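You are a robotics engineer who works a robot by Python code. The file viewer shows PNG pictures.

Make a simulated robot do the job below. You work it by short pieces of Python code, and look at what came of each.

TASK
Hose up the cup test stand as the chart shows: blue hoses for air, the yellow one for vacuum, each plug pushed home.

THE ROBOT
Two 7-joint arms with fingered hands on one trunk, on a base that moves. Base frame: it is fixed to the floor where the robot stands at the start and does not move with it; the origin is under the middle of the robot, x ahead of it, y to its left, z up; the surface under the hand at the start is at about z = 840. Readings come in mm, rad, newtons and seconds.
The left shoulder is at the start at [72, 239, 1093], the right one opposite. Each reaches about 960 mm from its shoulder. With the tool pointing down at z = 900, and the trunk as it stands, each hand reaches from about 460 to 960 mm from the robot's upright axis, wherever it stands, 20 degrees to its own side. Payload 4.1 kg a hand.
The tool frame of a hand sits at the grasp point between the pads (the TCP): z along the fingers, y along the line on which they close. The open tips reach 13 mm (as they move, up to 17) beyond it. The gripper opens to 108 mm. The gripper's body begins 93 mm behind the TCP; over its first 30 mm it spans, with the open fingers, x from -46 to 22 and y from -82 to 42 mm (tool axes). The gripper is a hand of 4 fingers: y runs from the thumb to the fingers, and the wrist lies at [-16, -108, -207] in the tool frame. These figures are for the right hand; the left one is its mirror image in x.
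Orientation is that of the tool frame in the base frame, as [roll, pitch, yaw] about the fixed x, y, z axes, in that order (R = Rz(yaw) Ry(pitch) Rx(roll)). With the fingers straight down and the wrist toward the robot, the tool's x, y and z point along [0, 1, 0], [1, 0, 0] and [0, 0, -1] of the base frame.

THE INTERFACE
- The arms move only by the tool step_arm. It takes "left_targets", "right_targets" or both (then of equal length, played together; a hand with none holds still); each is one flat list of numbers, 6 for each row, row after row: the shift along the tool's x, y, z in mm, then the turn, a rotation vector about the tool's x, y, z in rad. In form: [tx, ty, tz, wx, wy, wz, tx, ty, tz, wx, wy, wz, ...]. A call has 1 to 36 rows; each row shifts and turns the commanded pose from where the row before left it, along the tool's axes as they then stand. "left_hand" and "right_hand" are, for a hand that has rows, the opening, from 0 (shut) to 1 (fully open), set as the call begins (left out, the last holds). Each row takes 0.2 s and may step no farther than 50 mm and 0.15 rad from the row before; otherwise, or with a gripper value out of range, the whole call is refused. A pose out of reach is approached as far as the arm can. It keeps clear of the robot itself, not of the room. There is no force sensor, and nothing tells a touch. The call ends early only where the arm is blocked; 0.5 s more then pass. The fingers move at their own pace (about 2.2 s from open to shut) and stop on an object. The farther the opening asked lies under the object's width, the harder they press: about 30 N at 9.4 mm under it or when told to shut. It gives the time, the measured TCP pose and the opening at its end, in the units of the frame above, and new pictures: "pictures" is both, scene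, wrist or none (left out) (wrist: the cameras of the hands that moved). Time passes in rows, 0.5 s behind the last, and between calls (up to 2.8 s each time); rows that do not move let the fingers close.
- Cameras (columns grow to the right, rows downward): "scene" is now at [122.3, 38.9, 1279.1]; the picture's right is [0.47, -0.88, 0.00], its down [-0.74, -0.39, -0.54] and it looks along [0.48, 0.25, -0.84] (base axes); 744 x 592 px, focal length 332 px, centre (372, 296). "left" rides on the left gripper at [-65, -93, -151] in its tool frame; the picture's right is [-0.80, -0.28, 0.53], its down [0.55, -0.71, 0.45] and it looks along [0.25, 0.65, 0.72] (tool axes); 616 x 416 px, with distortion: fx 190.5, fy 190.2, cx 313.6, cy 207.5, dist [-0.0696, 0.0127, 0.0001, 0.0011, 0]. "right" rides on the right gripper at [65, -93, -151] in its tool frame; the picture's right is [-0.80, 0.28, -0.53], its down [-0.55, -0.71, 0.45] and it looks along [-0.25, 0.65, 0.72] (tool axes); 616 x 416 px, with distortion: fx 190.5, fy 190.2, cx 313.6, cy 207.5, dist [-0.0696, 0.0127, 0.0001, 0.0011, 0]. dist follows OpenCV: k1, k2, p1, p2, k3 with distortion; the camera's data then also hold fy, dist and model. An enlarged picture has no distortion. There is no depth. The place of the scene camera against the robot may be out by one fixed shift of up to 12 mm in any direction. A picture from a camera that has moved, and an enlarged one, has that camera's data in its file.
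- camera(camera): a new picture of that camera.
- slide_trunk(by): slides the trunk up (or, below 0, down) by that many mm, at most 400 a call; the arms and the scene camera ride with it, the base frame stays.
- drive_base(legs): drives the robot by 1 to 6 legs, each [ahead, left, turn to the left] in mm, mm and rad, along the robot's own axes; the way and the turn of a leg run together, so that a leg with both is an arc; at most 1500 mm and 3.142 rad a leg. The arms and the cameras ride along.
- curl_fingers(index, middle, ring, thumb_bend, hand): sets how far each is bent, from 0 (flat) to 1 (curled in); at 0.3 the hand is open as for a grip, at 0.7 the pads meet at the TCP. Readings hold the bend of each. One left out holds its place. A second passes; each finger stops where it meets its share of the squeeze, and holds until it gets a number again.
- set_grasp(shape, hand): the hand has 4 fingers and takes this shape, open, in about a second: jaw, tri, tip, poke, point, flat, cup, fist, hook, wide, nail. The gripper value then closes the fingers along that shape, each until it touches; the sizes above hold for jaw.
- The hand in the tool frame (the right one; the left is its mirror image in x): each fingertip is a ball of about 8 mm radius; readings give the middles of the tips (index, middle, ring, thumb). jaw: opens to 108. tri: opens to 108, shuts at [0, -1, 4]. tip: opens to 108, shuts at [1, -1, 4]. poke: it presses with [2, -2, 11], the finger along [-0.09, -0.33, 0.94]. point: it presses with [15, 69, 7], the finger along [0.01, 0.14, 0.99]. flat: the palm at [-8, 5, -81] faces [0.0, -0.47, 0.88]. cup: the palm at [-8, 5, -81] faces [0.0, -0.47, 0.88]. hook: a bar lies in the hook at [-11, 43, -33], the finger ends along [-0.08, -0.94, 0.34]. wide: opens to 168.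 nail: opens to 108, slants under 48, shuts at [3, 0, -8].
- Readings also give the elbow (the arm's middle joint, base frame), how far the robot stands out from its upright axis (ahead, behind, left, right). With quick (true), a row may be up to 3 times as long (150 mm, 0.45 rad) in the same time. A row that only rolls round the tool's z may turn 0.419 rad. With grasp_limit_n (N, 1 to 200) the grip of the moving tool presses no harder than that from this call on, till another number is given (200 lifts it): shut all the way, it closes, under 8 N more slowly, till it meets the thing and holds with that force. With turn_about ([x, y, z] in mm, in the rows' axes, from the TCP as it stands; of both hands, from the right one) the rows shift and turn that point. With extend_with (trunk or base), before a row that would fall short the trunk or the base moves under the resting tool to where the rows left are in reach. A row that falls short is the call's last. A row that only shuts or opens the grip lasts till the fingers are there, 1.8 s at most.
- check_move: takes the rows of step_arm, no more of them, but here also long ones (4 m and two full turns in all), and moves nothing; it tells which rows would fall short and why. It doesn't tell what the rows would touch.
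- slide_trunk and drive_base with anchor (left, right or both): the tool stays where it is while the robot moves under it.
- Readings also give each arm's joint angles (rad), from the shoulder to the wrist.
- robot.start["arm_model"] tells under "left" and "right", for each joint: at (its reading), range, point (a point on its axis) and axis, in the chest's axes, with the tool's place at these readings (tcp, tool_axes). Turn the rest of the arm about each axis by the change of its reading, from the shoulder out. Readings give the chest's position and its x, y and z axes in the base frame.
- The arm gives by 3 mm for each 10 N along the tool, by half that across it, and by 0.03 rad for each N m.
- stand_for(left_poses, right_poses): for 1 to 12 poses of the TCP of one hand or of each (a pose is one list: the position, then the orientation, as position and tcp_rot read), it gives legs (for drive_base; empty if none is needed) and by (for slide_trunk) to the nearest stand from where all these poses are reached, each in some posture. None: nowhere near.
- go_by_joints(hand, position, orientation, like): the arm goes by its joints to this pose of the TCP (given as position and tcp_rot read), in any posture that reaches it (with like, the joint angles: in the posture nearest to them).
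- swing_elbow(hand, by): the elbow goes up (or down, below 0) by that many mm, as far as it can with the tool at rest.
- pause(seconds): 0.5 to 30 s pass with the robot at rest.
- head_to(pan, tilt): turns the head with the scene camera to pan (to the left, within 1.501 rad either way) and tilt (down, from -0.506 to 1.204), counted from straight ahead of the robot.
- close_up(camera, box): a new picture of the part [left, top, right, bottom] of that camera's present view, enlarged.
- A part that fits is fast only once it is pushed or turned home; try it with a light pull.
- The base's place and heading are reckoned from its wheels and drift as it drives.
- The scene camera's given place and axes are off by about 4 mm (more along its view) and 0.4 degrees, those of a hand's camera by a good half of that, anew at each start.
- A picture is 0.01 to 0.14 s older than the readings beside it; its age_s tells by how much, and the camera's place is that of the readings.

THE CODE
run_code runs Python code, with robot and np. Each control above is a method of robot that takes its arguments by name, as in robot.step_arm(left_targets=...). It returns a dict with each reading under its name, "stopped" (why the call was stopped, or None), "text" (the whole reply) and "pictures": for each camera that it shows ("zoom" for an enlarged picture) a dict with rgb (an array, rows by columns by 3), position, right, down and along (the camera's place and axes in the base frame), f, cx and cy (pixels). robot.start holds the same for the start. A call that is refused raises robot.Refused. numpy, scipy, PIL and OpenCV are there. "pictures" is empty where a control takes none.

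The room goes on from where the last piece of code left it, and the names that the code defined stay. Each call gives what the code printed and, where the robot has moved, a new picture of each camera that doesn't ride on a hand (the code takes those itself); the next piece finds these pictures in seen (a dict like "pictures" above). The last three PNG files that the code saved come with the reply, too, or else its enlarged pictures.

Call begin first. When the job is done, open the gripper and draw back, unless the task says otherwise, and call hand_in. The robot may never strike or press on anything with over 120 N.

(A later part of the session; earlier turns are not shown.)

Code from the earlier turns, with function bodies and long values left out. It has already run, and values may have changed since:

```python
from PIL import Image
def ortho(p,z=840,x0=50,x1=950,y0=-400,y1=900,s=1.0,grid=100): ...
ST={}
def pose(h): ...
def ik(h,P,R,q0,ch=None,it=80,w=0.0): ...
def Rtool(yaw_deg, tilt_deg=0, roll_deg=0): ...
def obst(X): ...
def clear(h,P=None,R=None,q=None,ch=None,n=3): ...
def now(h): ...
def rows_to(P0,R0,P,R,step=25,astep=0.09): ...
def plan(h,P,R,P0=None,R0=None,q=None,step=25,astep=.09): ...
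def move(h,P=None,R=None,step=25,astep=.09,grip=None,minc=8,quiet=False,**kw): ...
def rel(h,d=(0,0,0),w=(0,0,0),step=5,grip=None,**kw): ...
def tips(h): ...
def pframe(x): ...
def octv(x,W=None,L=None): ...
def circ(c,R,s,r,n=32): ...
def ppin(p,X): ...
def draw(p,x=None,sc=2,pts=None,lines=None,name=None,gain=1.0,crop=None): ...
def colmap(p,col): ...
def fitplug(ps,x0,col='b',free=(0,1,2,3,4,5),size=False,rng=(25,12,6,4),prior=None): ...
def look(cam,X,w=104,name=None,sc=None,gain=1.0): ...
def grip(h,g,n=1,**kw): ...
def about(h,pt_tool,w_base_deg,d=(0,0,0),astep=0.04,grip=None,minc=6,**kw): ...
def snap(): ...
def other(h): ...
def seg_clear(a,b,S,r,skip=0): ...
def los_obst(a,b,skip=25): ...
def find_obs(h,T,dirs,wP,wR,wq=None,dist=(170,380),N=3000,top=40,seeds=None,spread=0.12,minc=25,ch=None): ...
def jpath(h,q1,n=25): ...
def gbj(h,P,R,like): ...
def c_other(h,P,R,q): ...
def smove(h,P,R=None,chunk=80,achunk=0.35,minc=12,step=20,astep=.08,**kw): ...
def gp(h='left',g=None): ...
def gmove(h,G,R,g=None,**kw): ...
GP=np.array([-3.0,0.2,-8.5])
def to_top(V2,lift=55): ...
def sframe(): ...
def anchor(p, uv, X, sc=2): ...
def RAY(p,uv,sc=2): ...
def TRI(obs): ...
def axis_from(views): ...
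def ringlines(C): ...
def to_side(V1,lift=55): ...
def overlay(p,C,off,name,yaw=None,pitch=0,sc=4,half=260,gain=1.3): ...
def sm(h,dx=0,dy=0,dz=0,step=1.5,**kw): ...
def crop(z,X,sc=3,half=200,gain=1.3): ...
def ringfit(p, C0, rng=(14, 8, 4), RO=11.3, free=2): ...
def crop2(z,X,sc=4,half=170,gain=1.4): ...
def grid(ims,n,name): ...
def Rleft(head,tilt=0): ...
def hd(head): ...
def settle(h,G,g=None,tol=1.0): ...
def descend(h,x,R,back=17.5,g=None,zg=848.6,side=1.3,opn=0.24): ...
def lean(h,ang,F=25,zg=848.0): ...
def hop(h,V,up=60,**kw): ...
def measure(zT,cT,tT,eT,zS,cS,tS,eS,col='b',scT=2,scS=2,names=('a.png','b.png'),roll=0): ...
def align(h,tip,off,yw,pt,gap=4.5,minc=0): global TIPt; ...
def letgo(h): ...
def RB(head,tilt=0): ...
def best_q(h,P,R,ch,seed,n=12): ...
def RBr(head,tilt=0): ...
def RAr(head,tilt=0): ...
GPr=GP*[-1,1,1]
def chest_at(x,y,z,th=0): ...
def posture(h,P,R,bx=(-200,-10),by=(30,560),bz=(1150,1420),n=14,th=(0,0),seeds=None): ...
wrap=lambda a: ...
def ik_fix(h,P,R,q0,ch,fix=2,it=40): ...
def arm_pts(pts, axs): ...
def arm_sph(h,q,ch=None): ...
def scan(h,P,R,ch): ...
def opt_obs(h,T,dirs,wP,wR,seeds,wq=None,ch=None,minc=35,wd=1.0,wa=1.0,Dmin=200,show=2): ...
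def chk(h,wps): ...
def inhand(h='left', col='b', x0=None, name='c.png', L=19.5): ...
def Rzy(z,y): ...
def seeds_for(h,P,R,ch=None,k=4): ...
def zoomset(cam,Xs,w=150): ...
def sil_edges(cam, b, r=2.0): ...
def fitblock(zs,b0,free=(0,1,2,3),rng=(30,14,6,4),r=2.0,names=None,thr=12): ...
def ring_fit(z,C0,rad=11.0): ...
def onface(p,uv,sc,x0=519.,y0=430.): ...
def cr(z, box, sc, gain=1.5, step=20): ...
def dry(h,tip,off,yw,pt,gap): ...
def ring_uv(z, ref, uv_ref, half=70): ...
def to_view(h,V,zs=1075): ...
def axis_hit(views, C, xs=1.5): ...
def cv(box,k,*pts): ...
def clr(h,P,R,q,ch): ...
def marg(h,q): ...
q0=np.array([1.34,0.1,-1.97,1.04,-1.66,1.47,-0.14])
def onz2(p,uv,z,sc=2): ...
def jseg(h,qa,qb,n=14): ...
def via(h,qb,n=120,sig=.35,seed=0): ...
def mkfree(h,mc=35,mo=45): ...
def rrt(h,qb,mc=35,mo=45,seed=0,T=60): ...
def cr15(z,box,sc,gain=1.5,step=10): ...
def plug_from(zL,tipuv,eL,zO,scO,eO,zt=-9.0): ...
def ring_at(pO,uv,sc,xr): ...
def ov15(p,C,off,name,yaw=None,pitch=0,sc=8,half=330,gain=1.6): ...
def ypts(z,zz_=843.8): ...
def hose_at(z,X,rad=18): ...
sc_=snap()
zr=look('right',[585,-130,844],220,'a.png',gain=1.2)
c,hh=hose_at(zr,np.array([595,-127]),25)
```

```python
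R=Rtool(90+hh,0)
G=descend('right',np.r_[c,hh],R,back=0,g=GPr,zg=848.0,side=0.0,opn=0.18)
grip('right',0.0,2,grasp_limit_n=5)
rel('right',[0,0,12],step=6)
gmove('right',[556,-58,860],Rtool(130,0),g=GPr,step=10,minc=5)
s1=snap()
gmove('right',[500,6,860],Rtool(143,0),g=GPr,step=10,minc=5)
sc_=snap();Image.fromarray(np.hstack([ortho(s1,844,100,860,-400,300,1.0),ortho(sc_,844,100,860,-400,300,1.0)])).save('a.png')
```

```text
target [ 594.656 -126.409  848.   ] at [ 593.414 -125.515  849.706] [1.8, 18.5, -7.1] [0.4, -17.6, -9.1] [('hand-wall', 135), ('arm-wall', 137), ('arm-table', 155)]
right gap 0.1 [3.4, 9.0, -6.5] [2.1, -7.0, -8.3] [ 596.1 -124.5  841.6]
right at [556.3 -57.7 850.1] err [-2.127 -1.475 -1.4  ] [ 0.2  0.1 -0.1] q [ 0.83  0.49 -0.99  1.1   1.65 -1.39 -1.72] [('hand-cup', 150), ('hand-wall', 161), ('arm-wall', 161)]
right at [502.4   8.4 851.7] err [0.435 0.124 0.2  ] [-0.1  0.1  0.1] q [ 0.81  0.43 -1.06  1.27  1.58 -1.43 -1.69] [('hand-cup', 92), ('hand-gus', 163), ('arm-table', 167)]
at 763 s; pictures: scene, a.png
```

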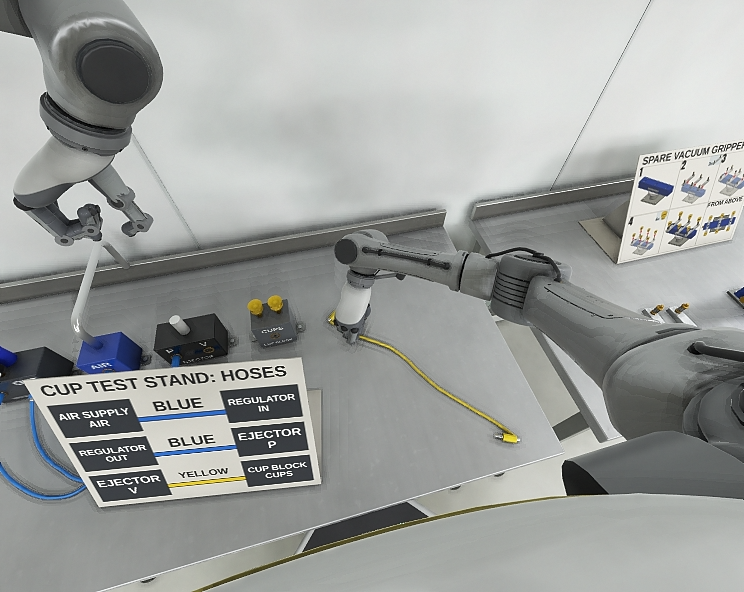

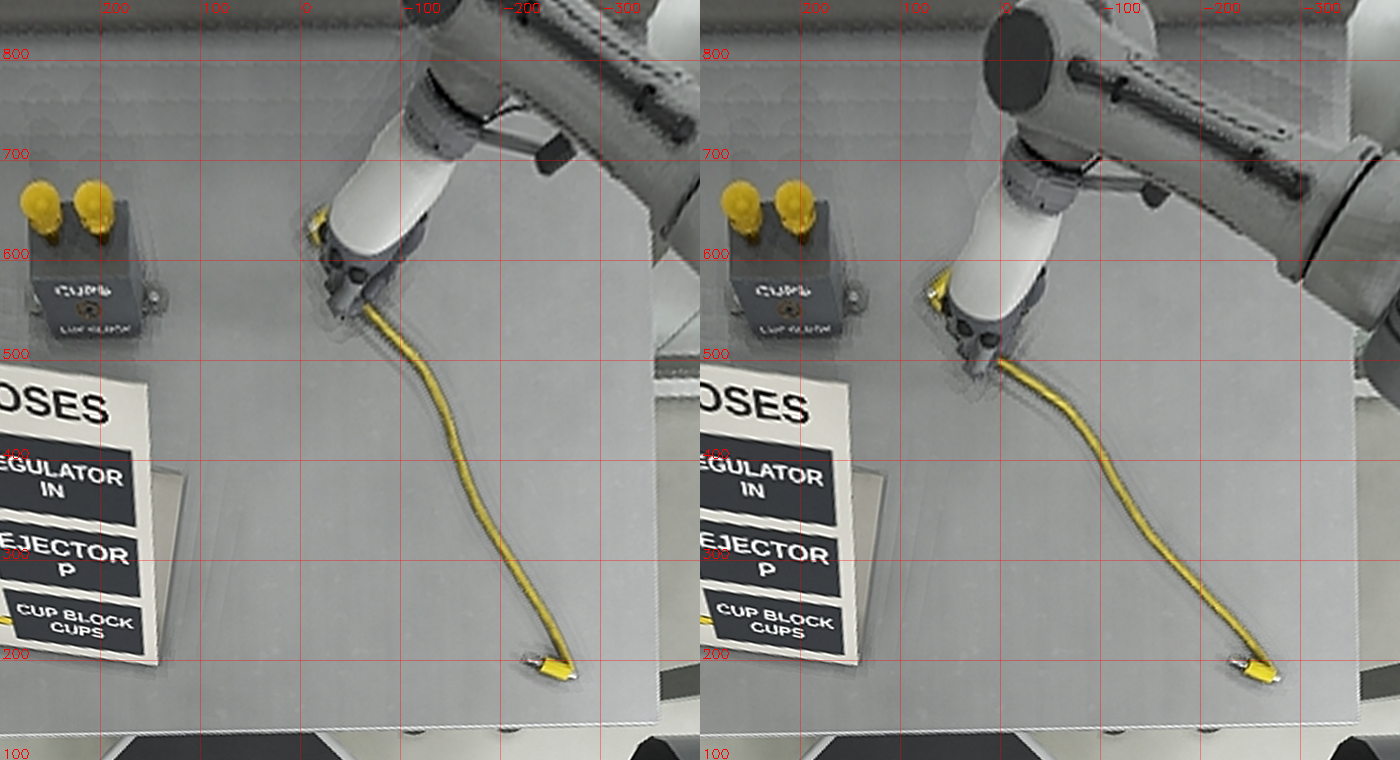

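```python
rel('right',[0,0,-9],step=5)
grip('right',0.2,2)
rel('right',[0,0,70],step=14)
smove('right',[480,-230,1080],Rtool(70,0),minc=40)
sc_=snap();Image.fromarray(ortho(sc_,844,100,860,-400,300,1.2)).save('a.png')
zy=look('scene',[570,50,846],124,'b.png')
```

```text
right gap 22.9 [1.8, 19.1, -7.6] [0.2, -20.1, -10.1] [501.7   7.7 844.4]
right at [ 477.7 -229.1 1079.1] err [-2.3  0.9 -0.9] [ 0.4 -0.1  0.2] q [ 0.4   1.33 -0.56  2.14  1.6  -0.95 -0.5 ] [('hand-chart', 318), ('hand-wall', 321), ('arm-wall', 341)]
at 772 s; pictures: scene, a.png, b.png
```

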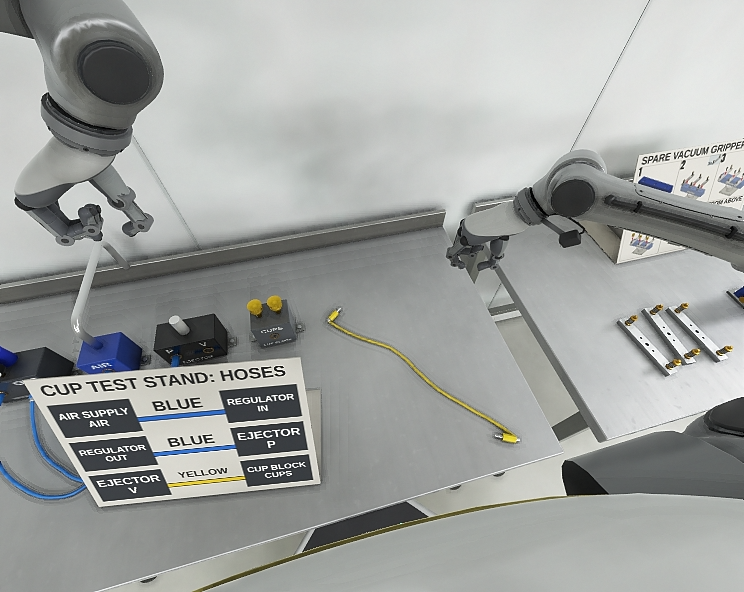

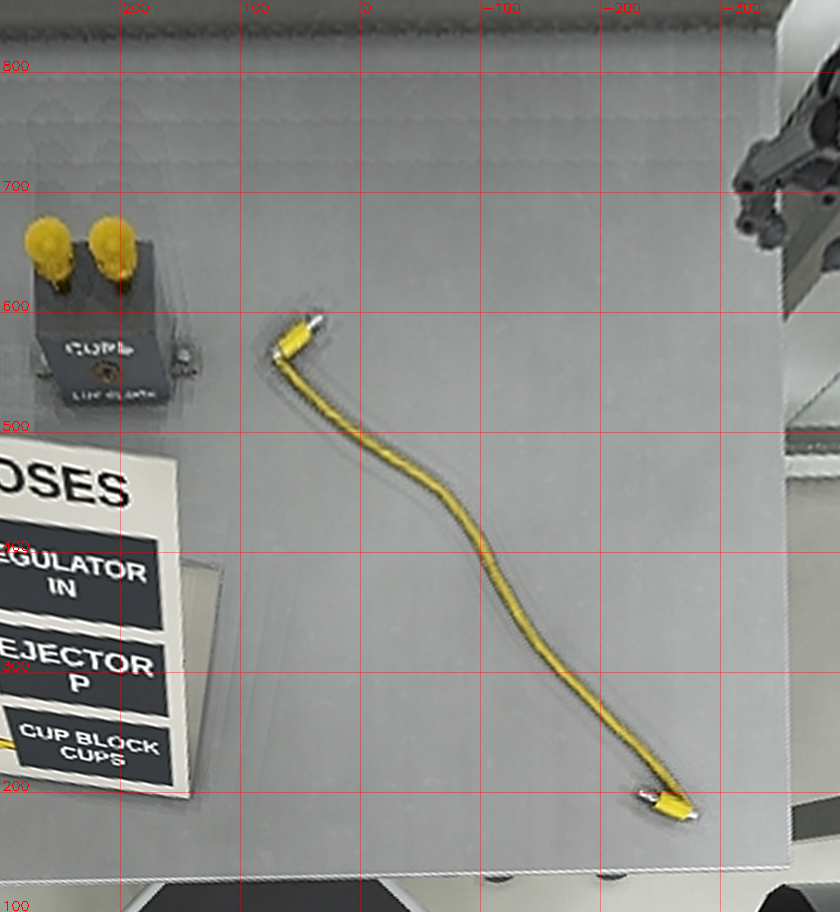

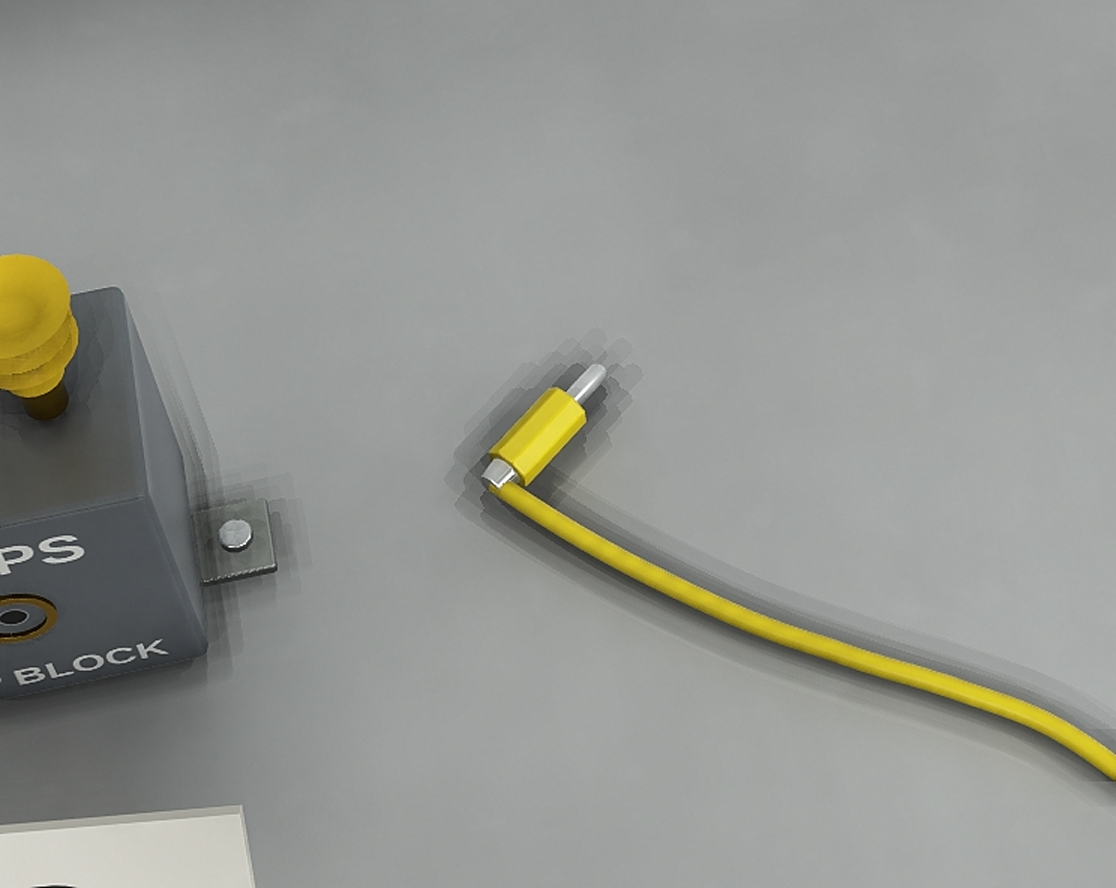

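```python
for bx,by in ((-37,81),):
  for cz in (1404,1330,1260):
    ch=chest_at(bx,by,cz,0.026);print(cz)
    for nm,G,hd_ in (('pick',[574,58,849],-43),('lift',[500,110,930],-15),('mid',[472,250,930],1),('V pre',[475,357,885],1),('V home',[503,357,885],1),('C pre',[478,202,885],1),('C home',[506,202,885],1),('pick2',[420,-100,849],-80),('pick2b',[450,-100,849],-45)):
        R=RB(hd_,0);P=np.array(G)-R@GP;q,e=ik('left',P,R,q0,ch);print('  ',nm,q.round(2),round(float(e),3),marg('left',q),[c for c in clr('left',P,R,q,ch) if c[0]!='hand-table'][:3])
print(ST['left_joint angles'])
```

```text
1404
   pick [ 1.35 -0.06 -2.08  0.79 -1.92  1.17 -0.9 ] 0.0 0.34 [('hand-cup', 33), ('arm-chart', 111), ('hand-chart', 143)]
   lift [ 1.48  0.13 -1.99  1.21 -1.74  1.45 -0.39] 0.0 0.53 [('hand-cup', 12), ('hand-chart', 93), ('arm-chart', 98)]
   mid [ 1.44  0.43 -2.04  1.46 -1.72  1.41 -0.18] 0.0 0.53 [('hand-cup', 41), ('arm-chart', 42), ('hand-chart', 50)]
   V pre [ 1.36  0.58 -2.13  1.45 -1.84  1.27 -0.25] 0.0 0.43 [('arm-chart', 29), ('hand-ej', 32), ('hand-chart', 38)]
   V home [ 1.35  0.57 -2.11  1.35 -1.81  1.27 -0.34] 0.0 0.45 [('hand-ej', 6), ('hand-cup', 39), ('arm-chart', 56)]
   C pre [ 1.37  0.27 -2.03  1.25 -1.72  1.41 -0.21] 0.0 0.54 [('hand-cup', 27), ('arm-chart', 54), ('hand-chart', 63)]
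   C home [ 1.36  0.26 -2.02  1.15 -1.71  1.41 -0.3 ] 0.0 0.55 [('hand-cup', 0), ('hand-ej', 63), ('arm-chart', 81)]
   pick2 [ 1.47 -0.32 -2.14  1.07 -2.13  1.1  -0.87] 0.0 0.08 [('arm-chart', 119), ('arm-table', 155), ('hand-chart', 175)]
   pick2b [ 1.26 -0.38 -1.9   0.62 -2.09  1.4  -0.85] 0.05 0.02 [('arm-chart', 78), ('arm-table', 154), ('arm-gus', 178)]
1330
   pick [ 1.51  0.04 -2.03  1.03 -1.89  1.25 -0.84] 0.0 0.45 [('hand-cup', 33), ('arm-chart', 116), ('hand-chart', 143)]
   lift [ 1.6   0.22 -1.93  1.36 -1.67  1.52 -0.37] 0.0 0.49 [('hand-cup', 12), ('hand-chart', 93), ('arm-chart', 97)]
   mid [ 1.56  0.52 -1.99  1.61 -1.66  1.49 -0.17] 0.0 0.52 [('hand-cup', 41), ('arm-chart', 42), ('hand-chart', 50)]
   V pre [ 1.48  0.68 -2.11  1.62 -1.79  1.34 -0.25] 0.0 0.46 [('arm-chart', 29), ('hand-ej', 32), ('hand-chart', 38)]
   V home [ 1.48  0.67 -2.09  1.53 -1.77  1.34 -0.33] 0.0 0.48 [('hand-ej', 6), ('hand-cup', 39), ('arm-chart', 56)]
   C pre [ 1.49  0.36 -1.98  1.43 -1.66  1.48 -0.18] 0.0 0.52 [('hand-cup', 27), ('arm-chart', 53), ('hand-chart', 63)]
   C home [ 1.48  0.36 -1.98  1.33 -1.66  1.48 -0.26] 0.0 0.52 [('hand-cup', 0), ('hand-ej', 63), ('arm-chart', 80)]
   pick2 [ 1.64 -0.24 -2.03  1.27 -2.07  1.18 -0.84] 0.0 0.16 [('arm-chart', 113), ('arm-table', 155), ('hand-chart', 175)]
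   pick2b [ 1.52 -0.32 -1.96  0.88 -1.84  1.42 -0.73] 0.0 0.08 [('arm-chart', 86), ('arm-table', 156), ('arm-gus', 184)]
1260
   pick [ 1.63  0.13 -1.97  1.19 -1.84  1.31 -0.83] 0.0 0.53 [('hand-cup', 33), ('arm-chart', 103), ('hand-chart', 143)]
   lift [ 1.71  0.29 -1.87  1.46 -1.61  1.59 -0.38] 0.0 0.42 [('hand-cup', 12), ('hand-chart', 93), ('arm-chart', 98)]
   mid [ 1.66  0.6  -1.94  1.71 -1.59  1.56 -0.19] 0.0 0.45 [('hand-cup', 41), ('arm-chart', 42), ('hand-chart', 50)]
   V pre [ 1.6   0.78 -2.07  1.74 -1.74  1.42 -0.27] 0.0 0.49 [('arm-chart', 29), ('hand-ej', 32), ('hand-chart', 38)]
   V home [ 1.59  0.76 -2.06  1.65 -1.72  1.42 -0.35] 0.0 0.51 [('hand-ej', 6), ('hand-cup', 39), ('arm-chart', 57)]
   C pre [ 1.59  0.45 -1.93  1.55 -1.6   1.55 -0.17] 0.0 0.46 [('hand-cup', 27), ('arm-chart', 53), ('hand-chart', 63)]
   C home [ 1.59  0.44 -1.93  1.46 -1.6   1.55 -0.26] 0.0 0.46 [('hand-cup', 0), ('hand-ej', 63), ('arm-chart', 80)]
   pick2 [ 1.77 -0.15 -1.92  1.42 -2.01  1.23 -0.85] 0.0 0.25 [('arm-chart', 103), ('arm-table', 155), ('hand-chart', 175)]
   pick2b [ 1.67 -0.23 -1.86  1.05 -1.78  1.49 -0.7 ] 0.0 0.17 [('arm-chart', 75), ('arm-table', 156), ('arm-gus', 159)]
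[1.99, 0.988, -1.864, 1.833, -1.431, 1.78, -0.497]
at 772 s; pictures: none, as the robot has not moved
```

```python
smove('right',[470,-300,1150],Rtool(50,0),minc=40)
smove('left',[530,150,1180],RB(-20,0),minc=30)
smove('left',[568,58,1050],RB(-42,0),minc=30)
smove('left',[568,58,945],RB(-42,0),minc=25)
zl=look('left',[578,55,847],104,'a.png',gain=1.1)
```

```text
right at [ 469.6 -300.  1148.6] err [-0.4  0.  -1.4] [-0.  -0.1 -0.5] q [ 0.25  1.64 -0.41  2.23  1.64 -0.75 -0.18] [('hand-wall', 322), ('arm-wall', 387), ('hand-chart', 404)]
left at [ 529.7  151.8 1178.4] err [-0.3  1.8 -1.6] [ 0.2  0.2 -0.1] q [ 1.87  0.53 -1.82  1.59 -1.58  1.64 -0.59] [('hand-chart', 174), ('hand-cup', 205), ('hand-gus', 254)]
left at [ 567.    57.5 1047.7] err [-1.  -0.5 -2.3] [-0.1  0.2 -0.3] q [ 1.71  0.24 -1.87  1.32 -1.82  1.42 -0.83] [('hand-cup', 111), ('hand-chart', 170), ('arm-chart', 184)]
left at [568.8  60.9 944.8] err [ 0.8  2.9 -0.2] [-0.1 -0.1  0.3] q [ 1.54  0.12 -1.95  1.14 -1.92  1.33 -0.8 ] [('hand-cup', 45), ('arm-chart', 135), ('hand-chart', 141)]
at 784 s; pictures: scene, a.png
```

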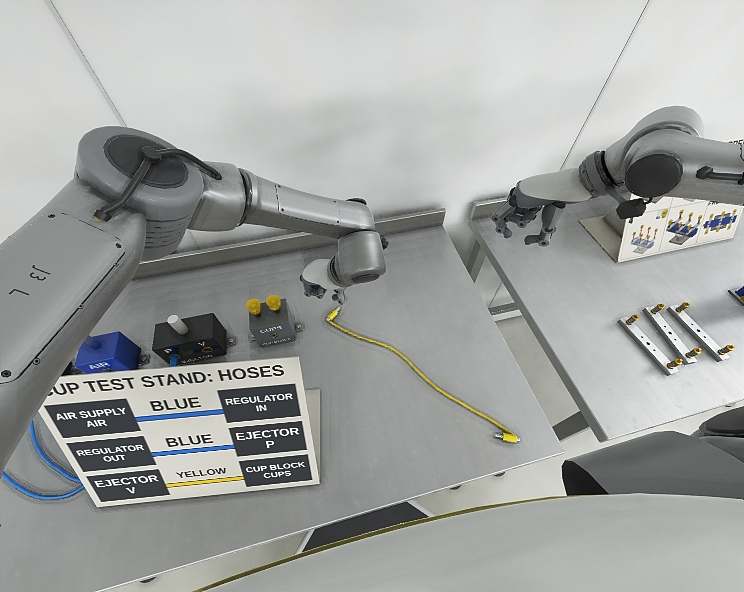

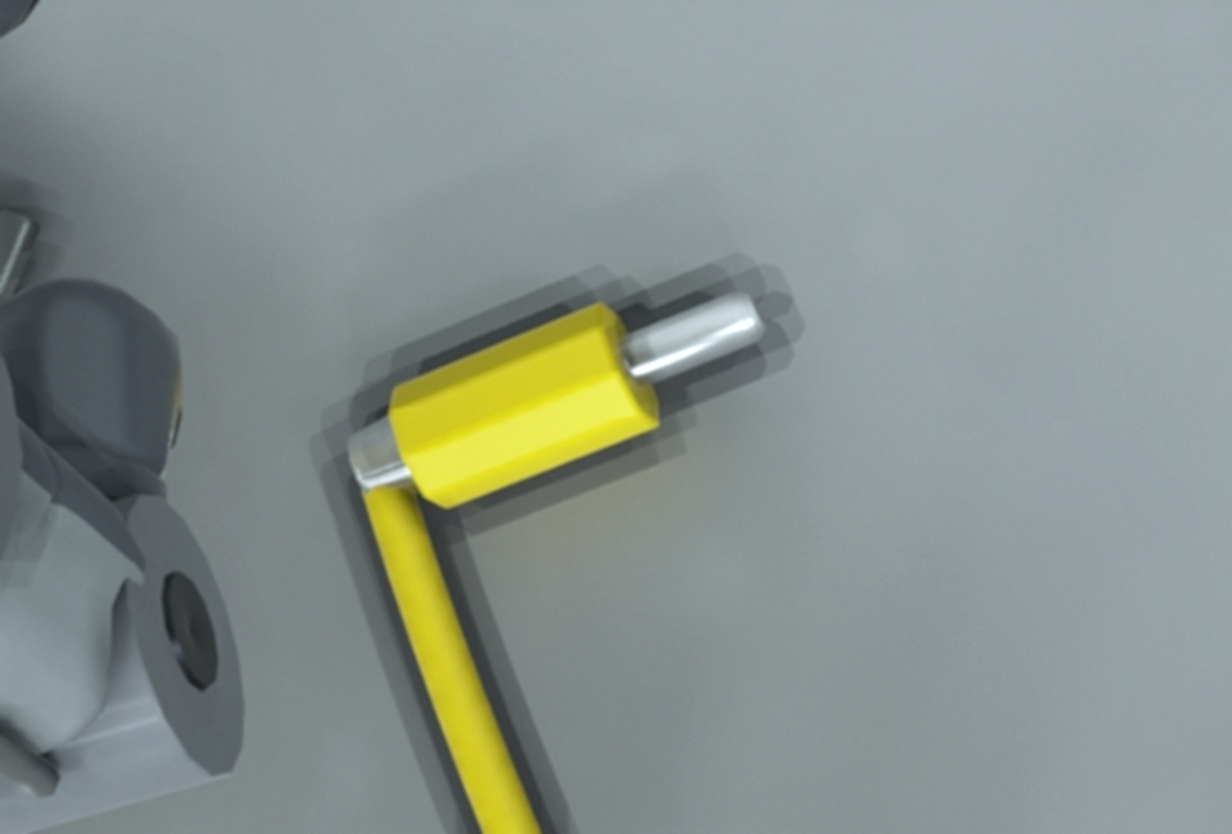

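```python
x0=np.r_[onz2(zl,(631,360),847.5),-48,0,0]
xf,r_,n_=fitplug([zl],x0,col='y',free=(0,1,3),rng=(20,10,5,3));print(x0,xf,r_,n_)
R=RB(xf[3]+6,0)
G=descend('left',xf,R,back=17.2,zg=848.3,side=0.5,opn=0.24)
za=look('left',gp('left')+8*hd(xf[3]),104,None)
grid([draw(zl,xf,sc=1),draw(za,sc=1,gain=1.2)],2,'a.png')
```

```text
[584.12   53.558 847.5   -48.      0.      0.   ] [583.319  53.87  847.5   -48.575   0.      0.   ] 0.5943698015193104 81
target [571.601  66.399 848.3  ] at [572.802  66.109 849.91 ] [-1.8, 21.1, -6.9] [-0.3, -21.2, -9.0] [('hand-cup', 25), ('arm-chart', 110), ('hand-chart', 137)]
at 789 s; pictures: scene, a.png
```

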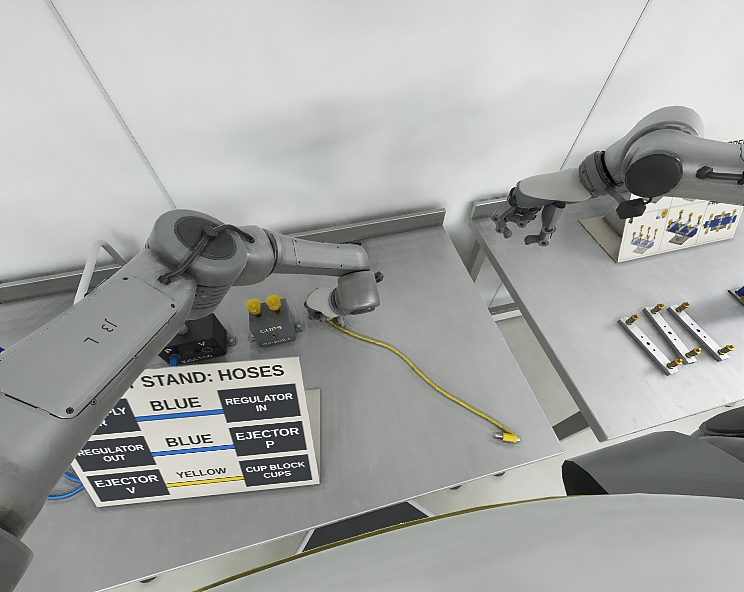

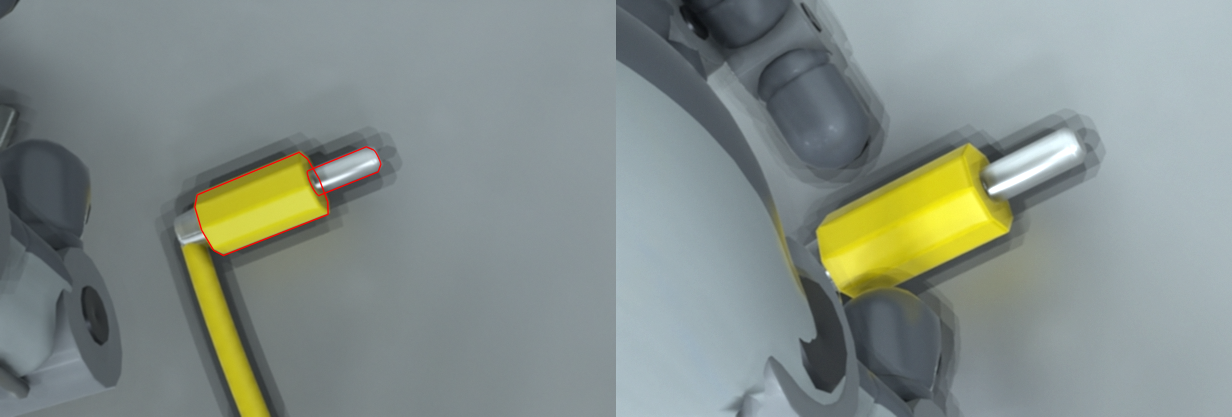

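```python
grip('left',0.0,2,grasp_limit_n=5)
za=look('left',gp('left')+8*hd(xf[3]),104,None)
rel('left',[0,0,16],step=8)
grip('left',0.0,1,grasp_limit_n=12);grip('left',0.0,2,grasp_limit_n=28)
rel('left',[0,0,20],step=8)
zb=look('left',gp('left')+8*hd(xf[3]),104,None)
grid([draw(z,sc=1,gain=1.2) for z in (za,zb)],2,'a.png')
```

```text
left gap 10.1 [-1.7, 12.4, -7.4] [-0.7, -13.7, -8.8] [570.5  67.8 841.5]
left gap 8.5 [-2.9, 11.7, -6.7] [-0.7, -13.7, -8.8] [569.9  67.7 855.6]
left gap 8.2 [-3.0, 11.8, -8.4] [-2.4, -11.2, -10.6] [569.9  67.7 855.6]
at 794 s; pictures: scene, a.png
```

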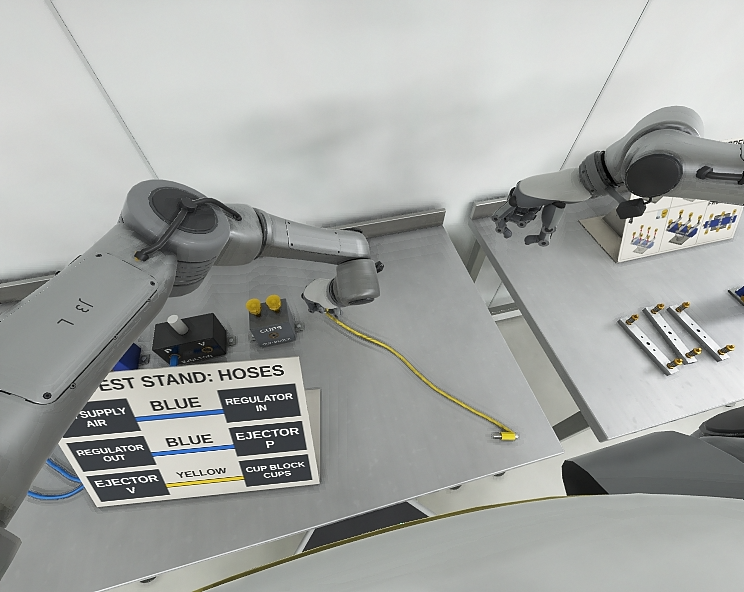

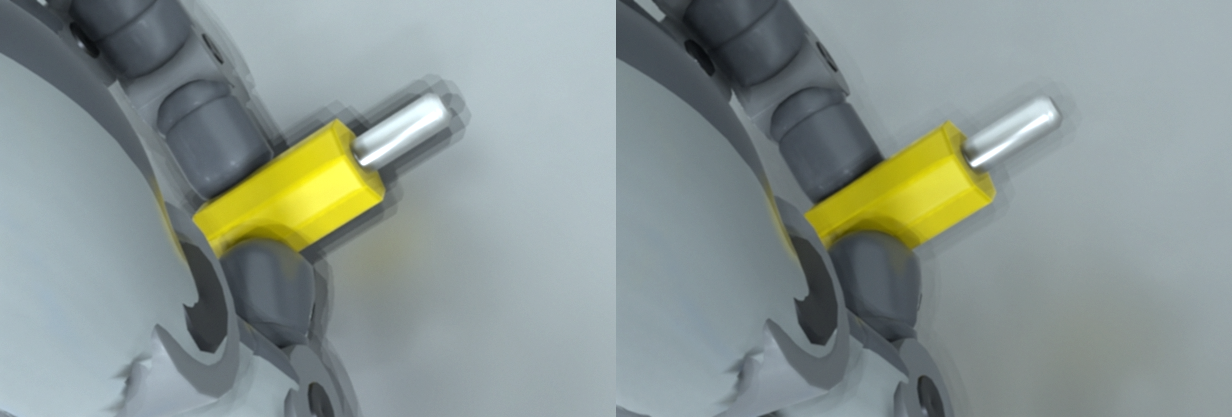

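```python
gmove('left',[560,75,1010],RB(-35,0),step=12,minc=15)
gmove('left',[515,125,1015],RB(-15,0),step=12,minc=15)
gmove('left',[476,185,1000],RB(1,0),step=12,minc=15)
s1=snap()
gmove('left',[472,280,930],RB(1,0),step=12,minc=15)
s2=snap()
gmove('left',[473,357,886],RB(1,0),step=10,minc=15)
grid([draw(s,sc=1) for s in (s1,s2)],2,'a.png')
z1=look('left',gp('left')+[32,0,0],104,'b.png',gain=1.2)
```

```text
left at [554.7  75.6 998.5] err [-2.728 -0.957 -3.   ] [-0.2  0.   0.1] q [ 1.63  0.21 -1.91  1.28 -1.83  1.42 -0.71] [('hand-cup', 61), ('hand-chart', 142), ('arm-chart', 149)]
left at [ 514.7  126.6 1009.1] err [2.65  1.017 2.6  ] [ 0.1  0.1 -0.1] q [ 1.61  0.3  -1.89  1.4  -1.7   1.55 -0.42] [('hand-cup', 43), ('hand-chart', 108), ('arm-chart', 136)]
left at [472.1 185.8 990.6] err [-0.904  1.052 -0.9  ] [-0.  -0.1  0.3] q [ 1.53  0.41 -1.91  1.5  -1.64  1.57 -0.15] [('hand-chart', 63), ('hand-cup', 66), ('arm-chart', 96)]
left at [470.5 279.2 923. ] err [ 1.496 -0.548  1.5  ] [-0.   0.1 -0.2] q [ 1.42  0.53 -2.01  1.52 -1.79  1.43 -0.2 ] [('arm-chart', 36), ('hand-cup', 40), ('hand-ej', 44)]
left at [469.2 356.1 876. ] err [-0.804 -0.648 -1.5  ] [-0.   0.2 -0.2] q [ 1.35  0.62 -2.09  1.49 -1.88  1.31 -0.25] [('arm-chart', 24), ('hand-ej', 34), ('hand-chart', 36)]
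at 806 s; pictures: scene, a.png, b.png
```

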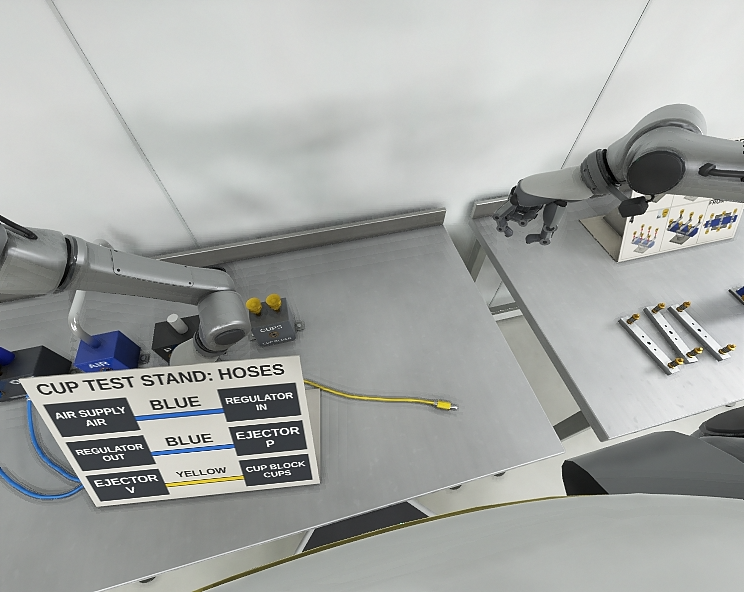

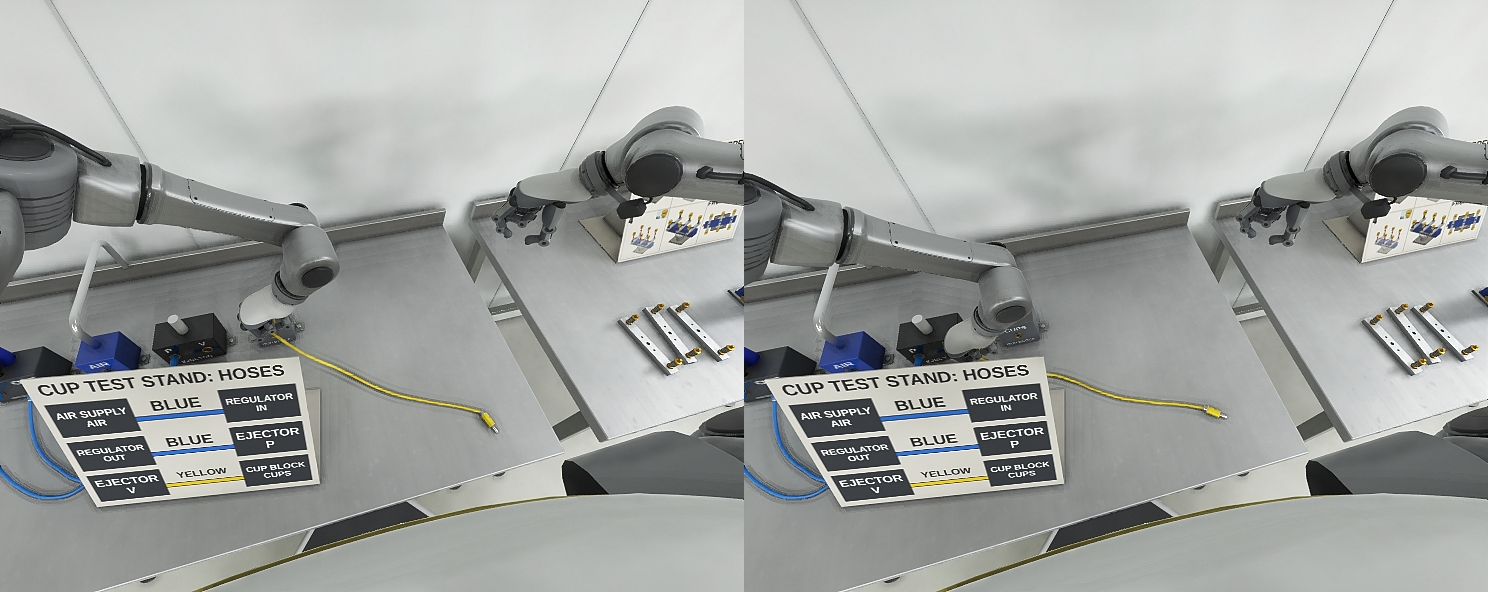

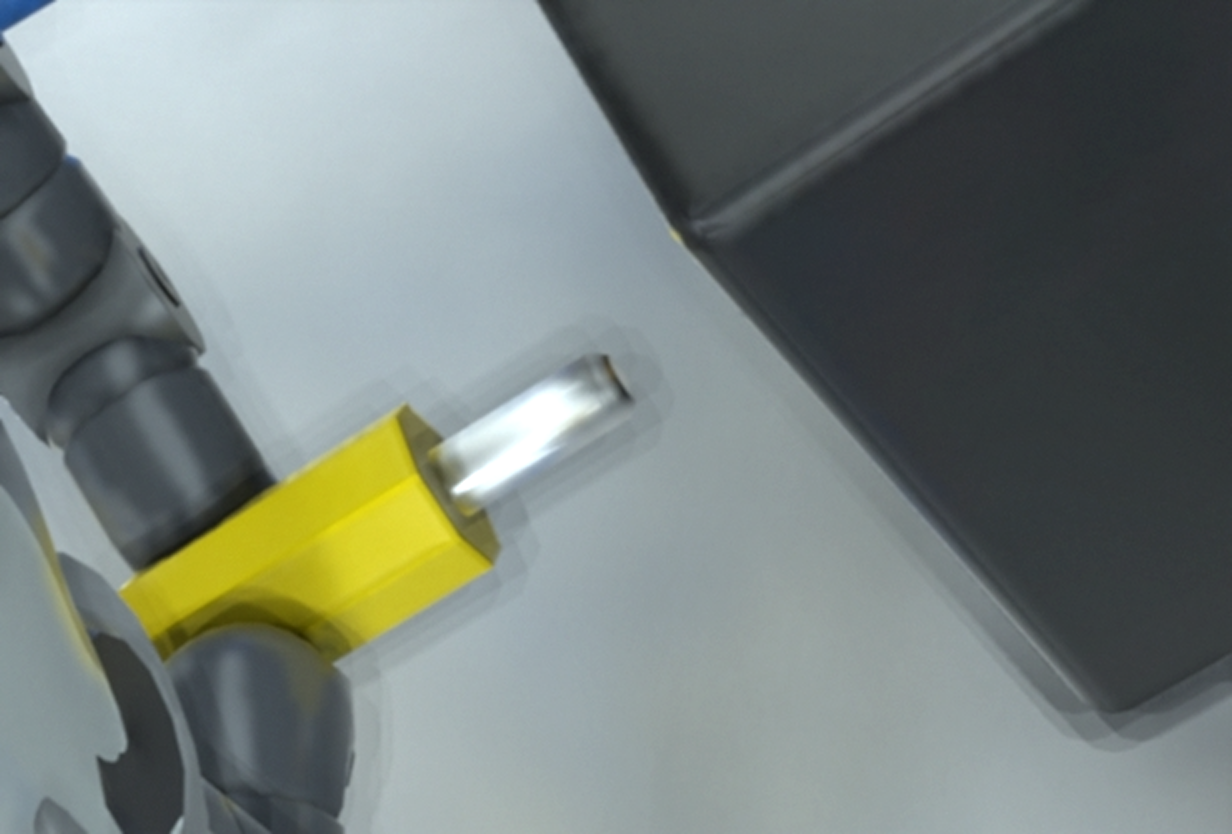

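```python
wP,wR=pose('left');wP2=wP+[10,0,0];Vc=np.array([522,357,884.])
qr=np.array(ST['right_joint angles']);g_=np.random.default_rng(3)
sds=[qr,np.array([.59,1.19,-1.38,1.78,.48,-.31,1.16]),np.array([.6,.6,-1.,1.6,1.0,-.8,0.]),np.array([.6,.5,-1.,1.8,1.5,-1.0,-.5])]+[qr+g_.normal(0,.4,7) for _ in range(3)]
VV={}
for d in ([-.25,-.86,.45],[-.3,-.93,.2],[-.15,-.7,.7]):
    print(d);VV[d[2]]=opt_obs('right',Vc-[6,0,0],d,wP2,wR,sds,minc=32,wd=1.0,wa=1.0,show=3)
```

```text
[-0.25, -0.86, 0.45]
0.36 [595. 102. 890.] z [ 0.13  0.16 -0.98] y [0.85 0.5  0.2 ] q [ 0.9   0.55 -1.61  1.51 -0.03 -0.62  1.57] d [-0.17 -0.88  0.45] 310 {'cl': 31, 'c2': 97, 'own': 39, 'lw': 6, 'lo': 30, 'px': array([-49., -35.])}
0.57 [544.  70. 890.] z [-0.12  0.09 -0.99] y [ 0.69  0.73 -0.02] q [ 0.57  0.48 -0.99  1.67  0.68 -0.93  0.34] d [-0.17 -0.88  0.45] 370 {'cl': 31, 'c2': 142, 'own': 39, 'lw': 6, 'lo': 30, 'px': array([-27., -36.])}
0.58 [ 584.  156. 1088.] z [ 0.74  0.55 -0.39] y [-0.2   0.73  0.65] q [ 0.3   0.27 -0.55  1.9   1.2  -0.44 -1.42] d [-0.18 -0.88  0.43] 371 {'cl': 87, 'c2': 46, 'own': 39, 'lw': 6, 'lo': 30, 'px': array([-49., -15.])}
[-0.3, -0.93, 0.2]
0.47 [588.  90. 901.] z [ 0.47  0.35 -0.81] y [0.43 0.71 0.55] q [ 0.2   0.19 -0.54  1.63  0.7  -0.49 -0.65] d [-0.24 -0.95  0.21] 366 {'cl': 31, 'c2': 129, 'own': 39, 'lw': 6, 'lo': 36, 'px': array([-32., -29.])}
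0.64 [562.  67. 890.] z [ 0.47  0.19 -0.86] y [0.21 0.93 0.31] q [ 0.42  0.53 -1.01  1.68  0.45 -0.41 -0.27] d [-0.24 -0.95  0.2 ] 405 {'cl': 31, 'c2': 139, 'own': 39, 'lw': 6, 'lo': 36, 'px': array([-10., -30.])}
0.72 [588.  62. 894.] z [ 0.36  0.25 -0.9 ] y [0.65 0.63 0.43] q [ 0.51  0.57 -1.17  1.49 -0.38 -0.33  1.17] d [-0.23 -0.93  0.27] 370 {'cl': 32, 'c2': 162, 'own': 39, 'lw': 6, 'lo': 35, 'px': array([-40., -36.])}
[-0.15, -0.7, 0.7]
0.31 [611. 119. 961.] z [ 0.07 -0.07 -1.  ] y [0.83 0.56 0.02] q [ 1.25  0.52 -1.79  1.63  0.45 -0.82  1.39] d [-0.09 -0.71  0.69] 318 {'cl': 31, 'c2': 46, 'own': 39, 'lw': 6, 'lo': 19, 'px': array([-49., -31.])}
0.61 [ 583.  160. 1022.] z [ 0.02  0.17 -0.98] y [0.41 0.9  0.17] q [ 0.82  0.45 -0.98  1.71  0.92 -0.9   0.09] d [-0.09 -0.71  0.7 ] 394 {'cl': 31, 'c2': 46, 'own': 39, 'lw': 6, 'lo': 19, 'px': array([-25.,  -8.])}
0.69 [ 597.  209. 1147.] z [ 0.26  0.75 -0.61] y [0.18 0.58 0.79] q [ 0.65  0.41 -0.74  1.79  1.32 -0.39 -0.52] d [-0.09 -0.72  0.68] 408 {'cl': 129, 'c2': 46, 'own': 39, 'lw': 6, 'lo': 19, 'px': array([-49.,  36.])}
at 806 s; pictures: none, as the robot has not moved
```

```python
VH=VV[.7][1];VL=VV[.2][1]
smove('right',[540,-60,1100],VH['R'],minc=30)
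smove('right',[VH['P'][0],VH['P'][1],1075],VH['R'],minc=25)
smove('right',VH['P'],VH['R'],minc=22)
zT=look('right',Vc-[8,0,0],104,'a.png',gain=1.4);zLa=look('left',gp('left')+[32,0,0],104,None);print(pose('left')[0])
smove('right',[VL['P'][0],VL['P'][1]-10,1020],VL['R'],minc=22)
smove('right',VL['P']+[0,0,4],VL['R'],minc=22)
zS=look('right',Vc-[8,0,0],104,'b.png',gain=1.4);zLb=look('left',gp('left')+[32,0,0],104,'c.png',gain=1.2);print(pose('left')[0])
```

```text
right at [ 537.7  -61.6 1100.9] err [-2.3 -1.6  0.9] [ 0.1 -0.1  0.1] q [ 0.64  1.   -0.71  2.12  1.32 -0.93 -0.1 ] [('hand-cup', 235), ('hand-chart', 240), ('hand-wall', 260)]
right at [ 580.4  160.5 1077.7] err [-2.13   0.193  2.7  ] [0.1 0.2 0. ] q [ 0.87  0.49 -0.93  1.81  0.95 -1.    0.15] [('hand-cup', 102), ('hand-chart', 153), ('arm-chart', 183)]
right at [ 582.2  161.2 1018.9] err [-0.33   0.893 -2.624] [0.1 0.2 0.2] q [ 0.8   0.45 -0.97  1.72  0.92 -0.91  0.08] [('hand-cup', 45), ('hand-chart', 123), ('arm-chart', 148)]
[468.9 357.5 875.7]
right at [ 560.5   56.7 1018.3] err [-1.425 -0.288 -1.7  ] [ 0.2  0.  -0.2] q [ 0.51  0.68 -0.95  2.    0.49 -0.65 -0.11] [('hand-cup', 93), ('hand-chart', 145), ('arm-chart', 160)]
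right at [562.1  67.9 891.6] err [ 0.175  0.912 -2.367] [0.  0.2 0.3] q [ 0.43  0.56 -1.03  1.7   0.44 -0.4  -0.23] [('hand-cup', 31), ('arm-chart', 150), ('arm-table', 151)]
[468.8 357.2 875.8]
at 823 s; pictures: scene, a.png, b.png, c.png
```

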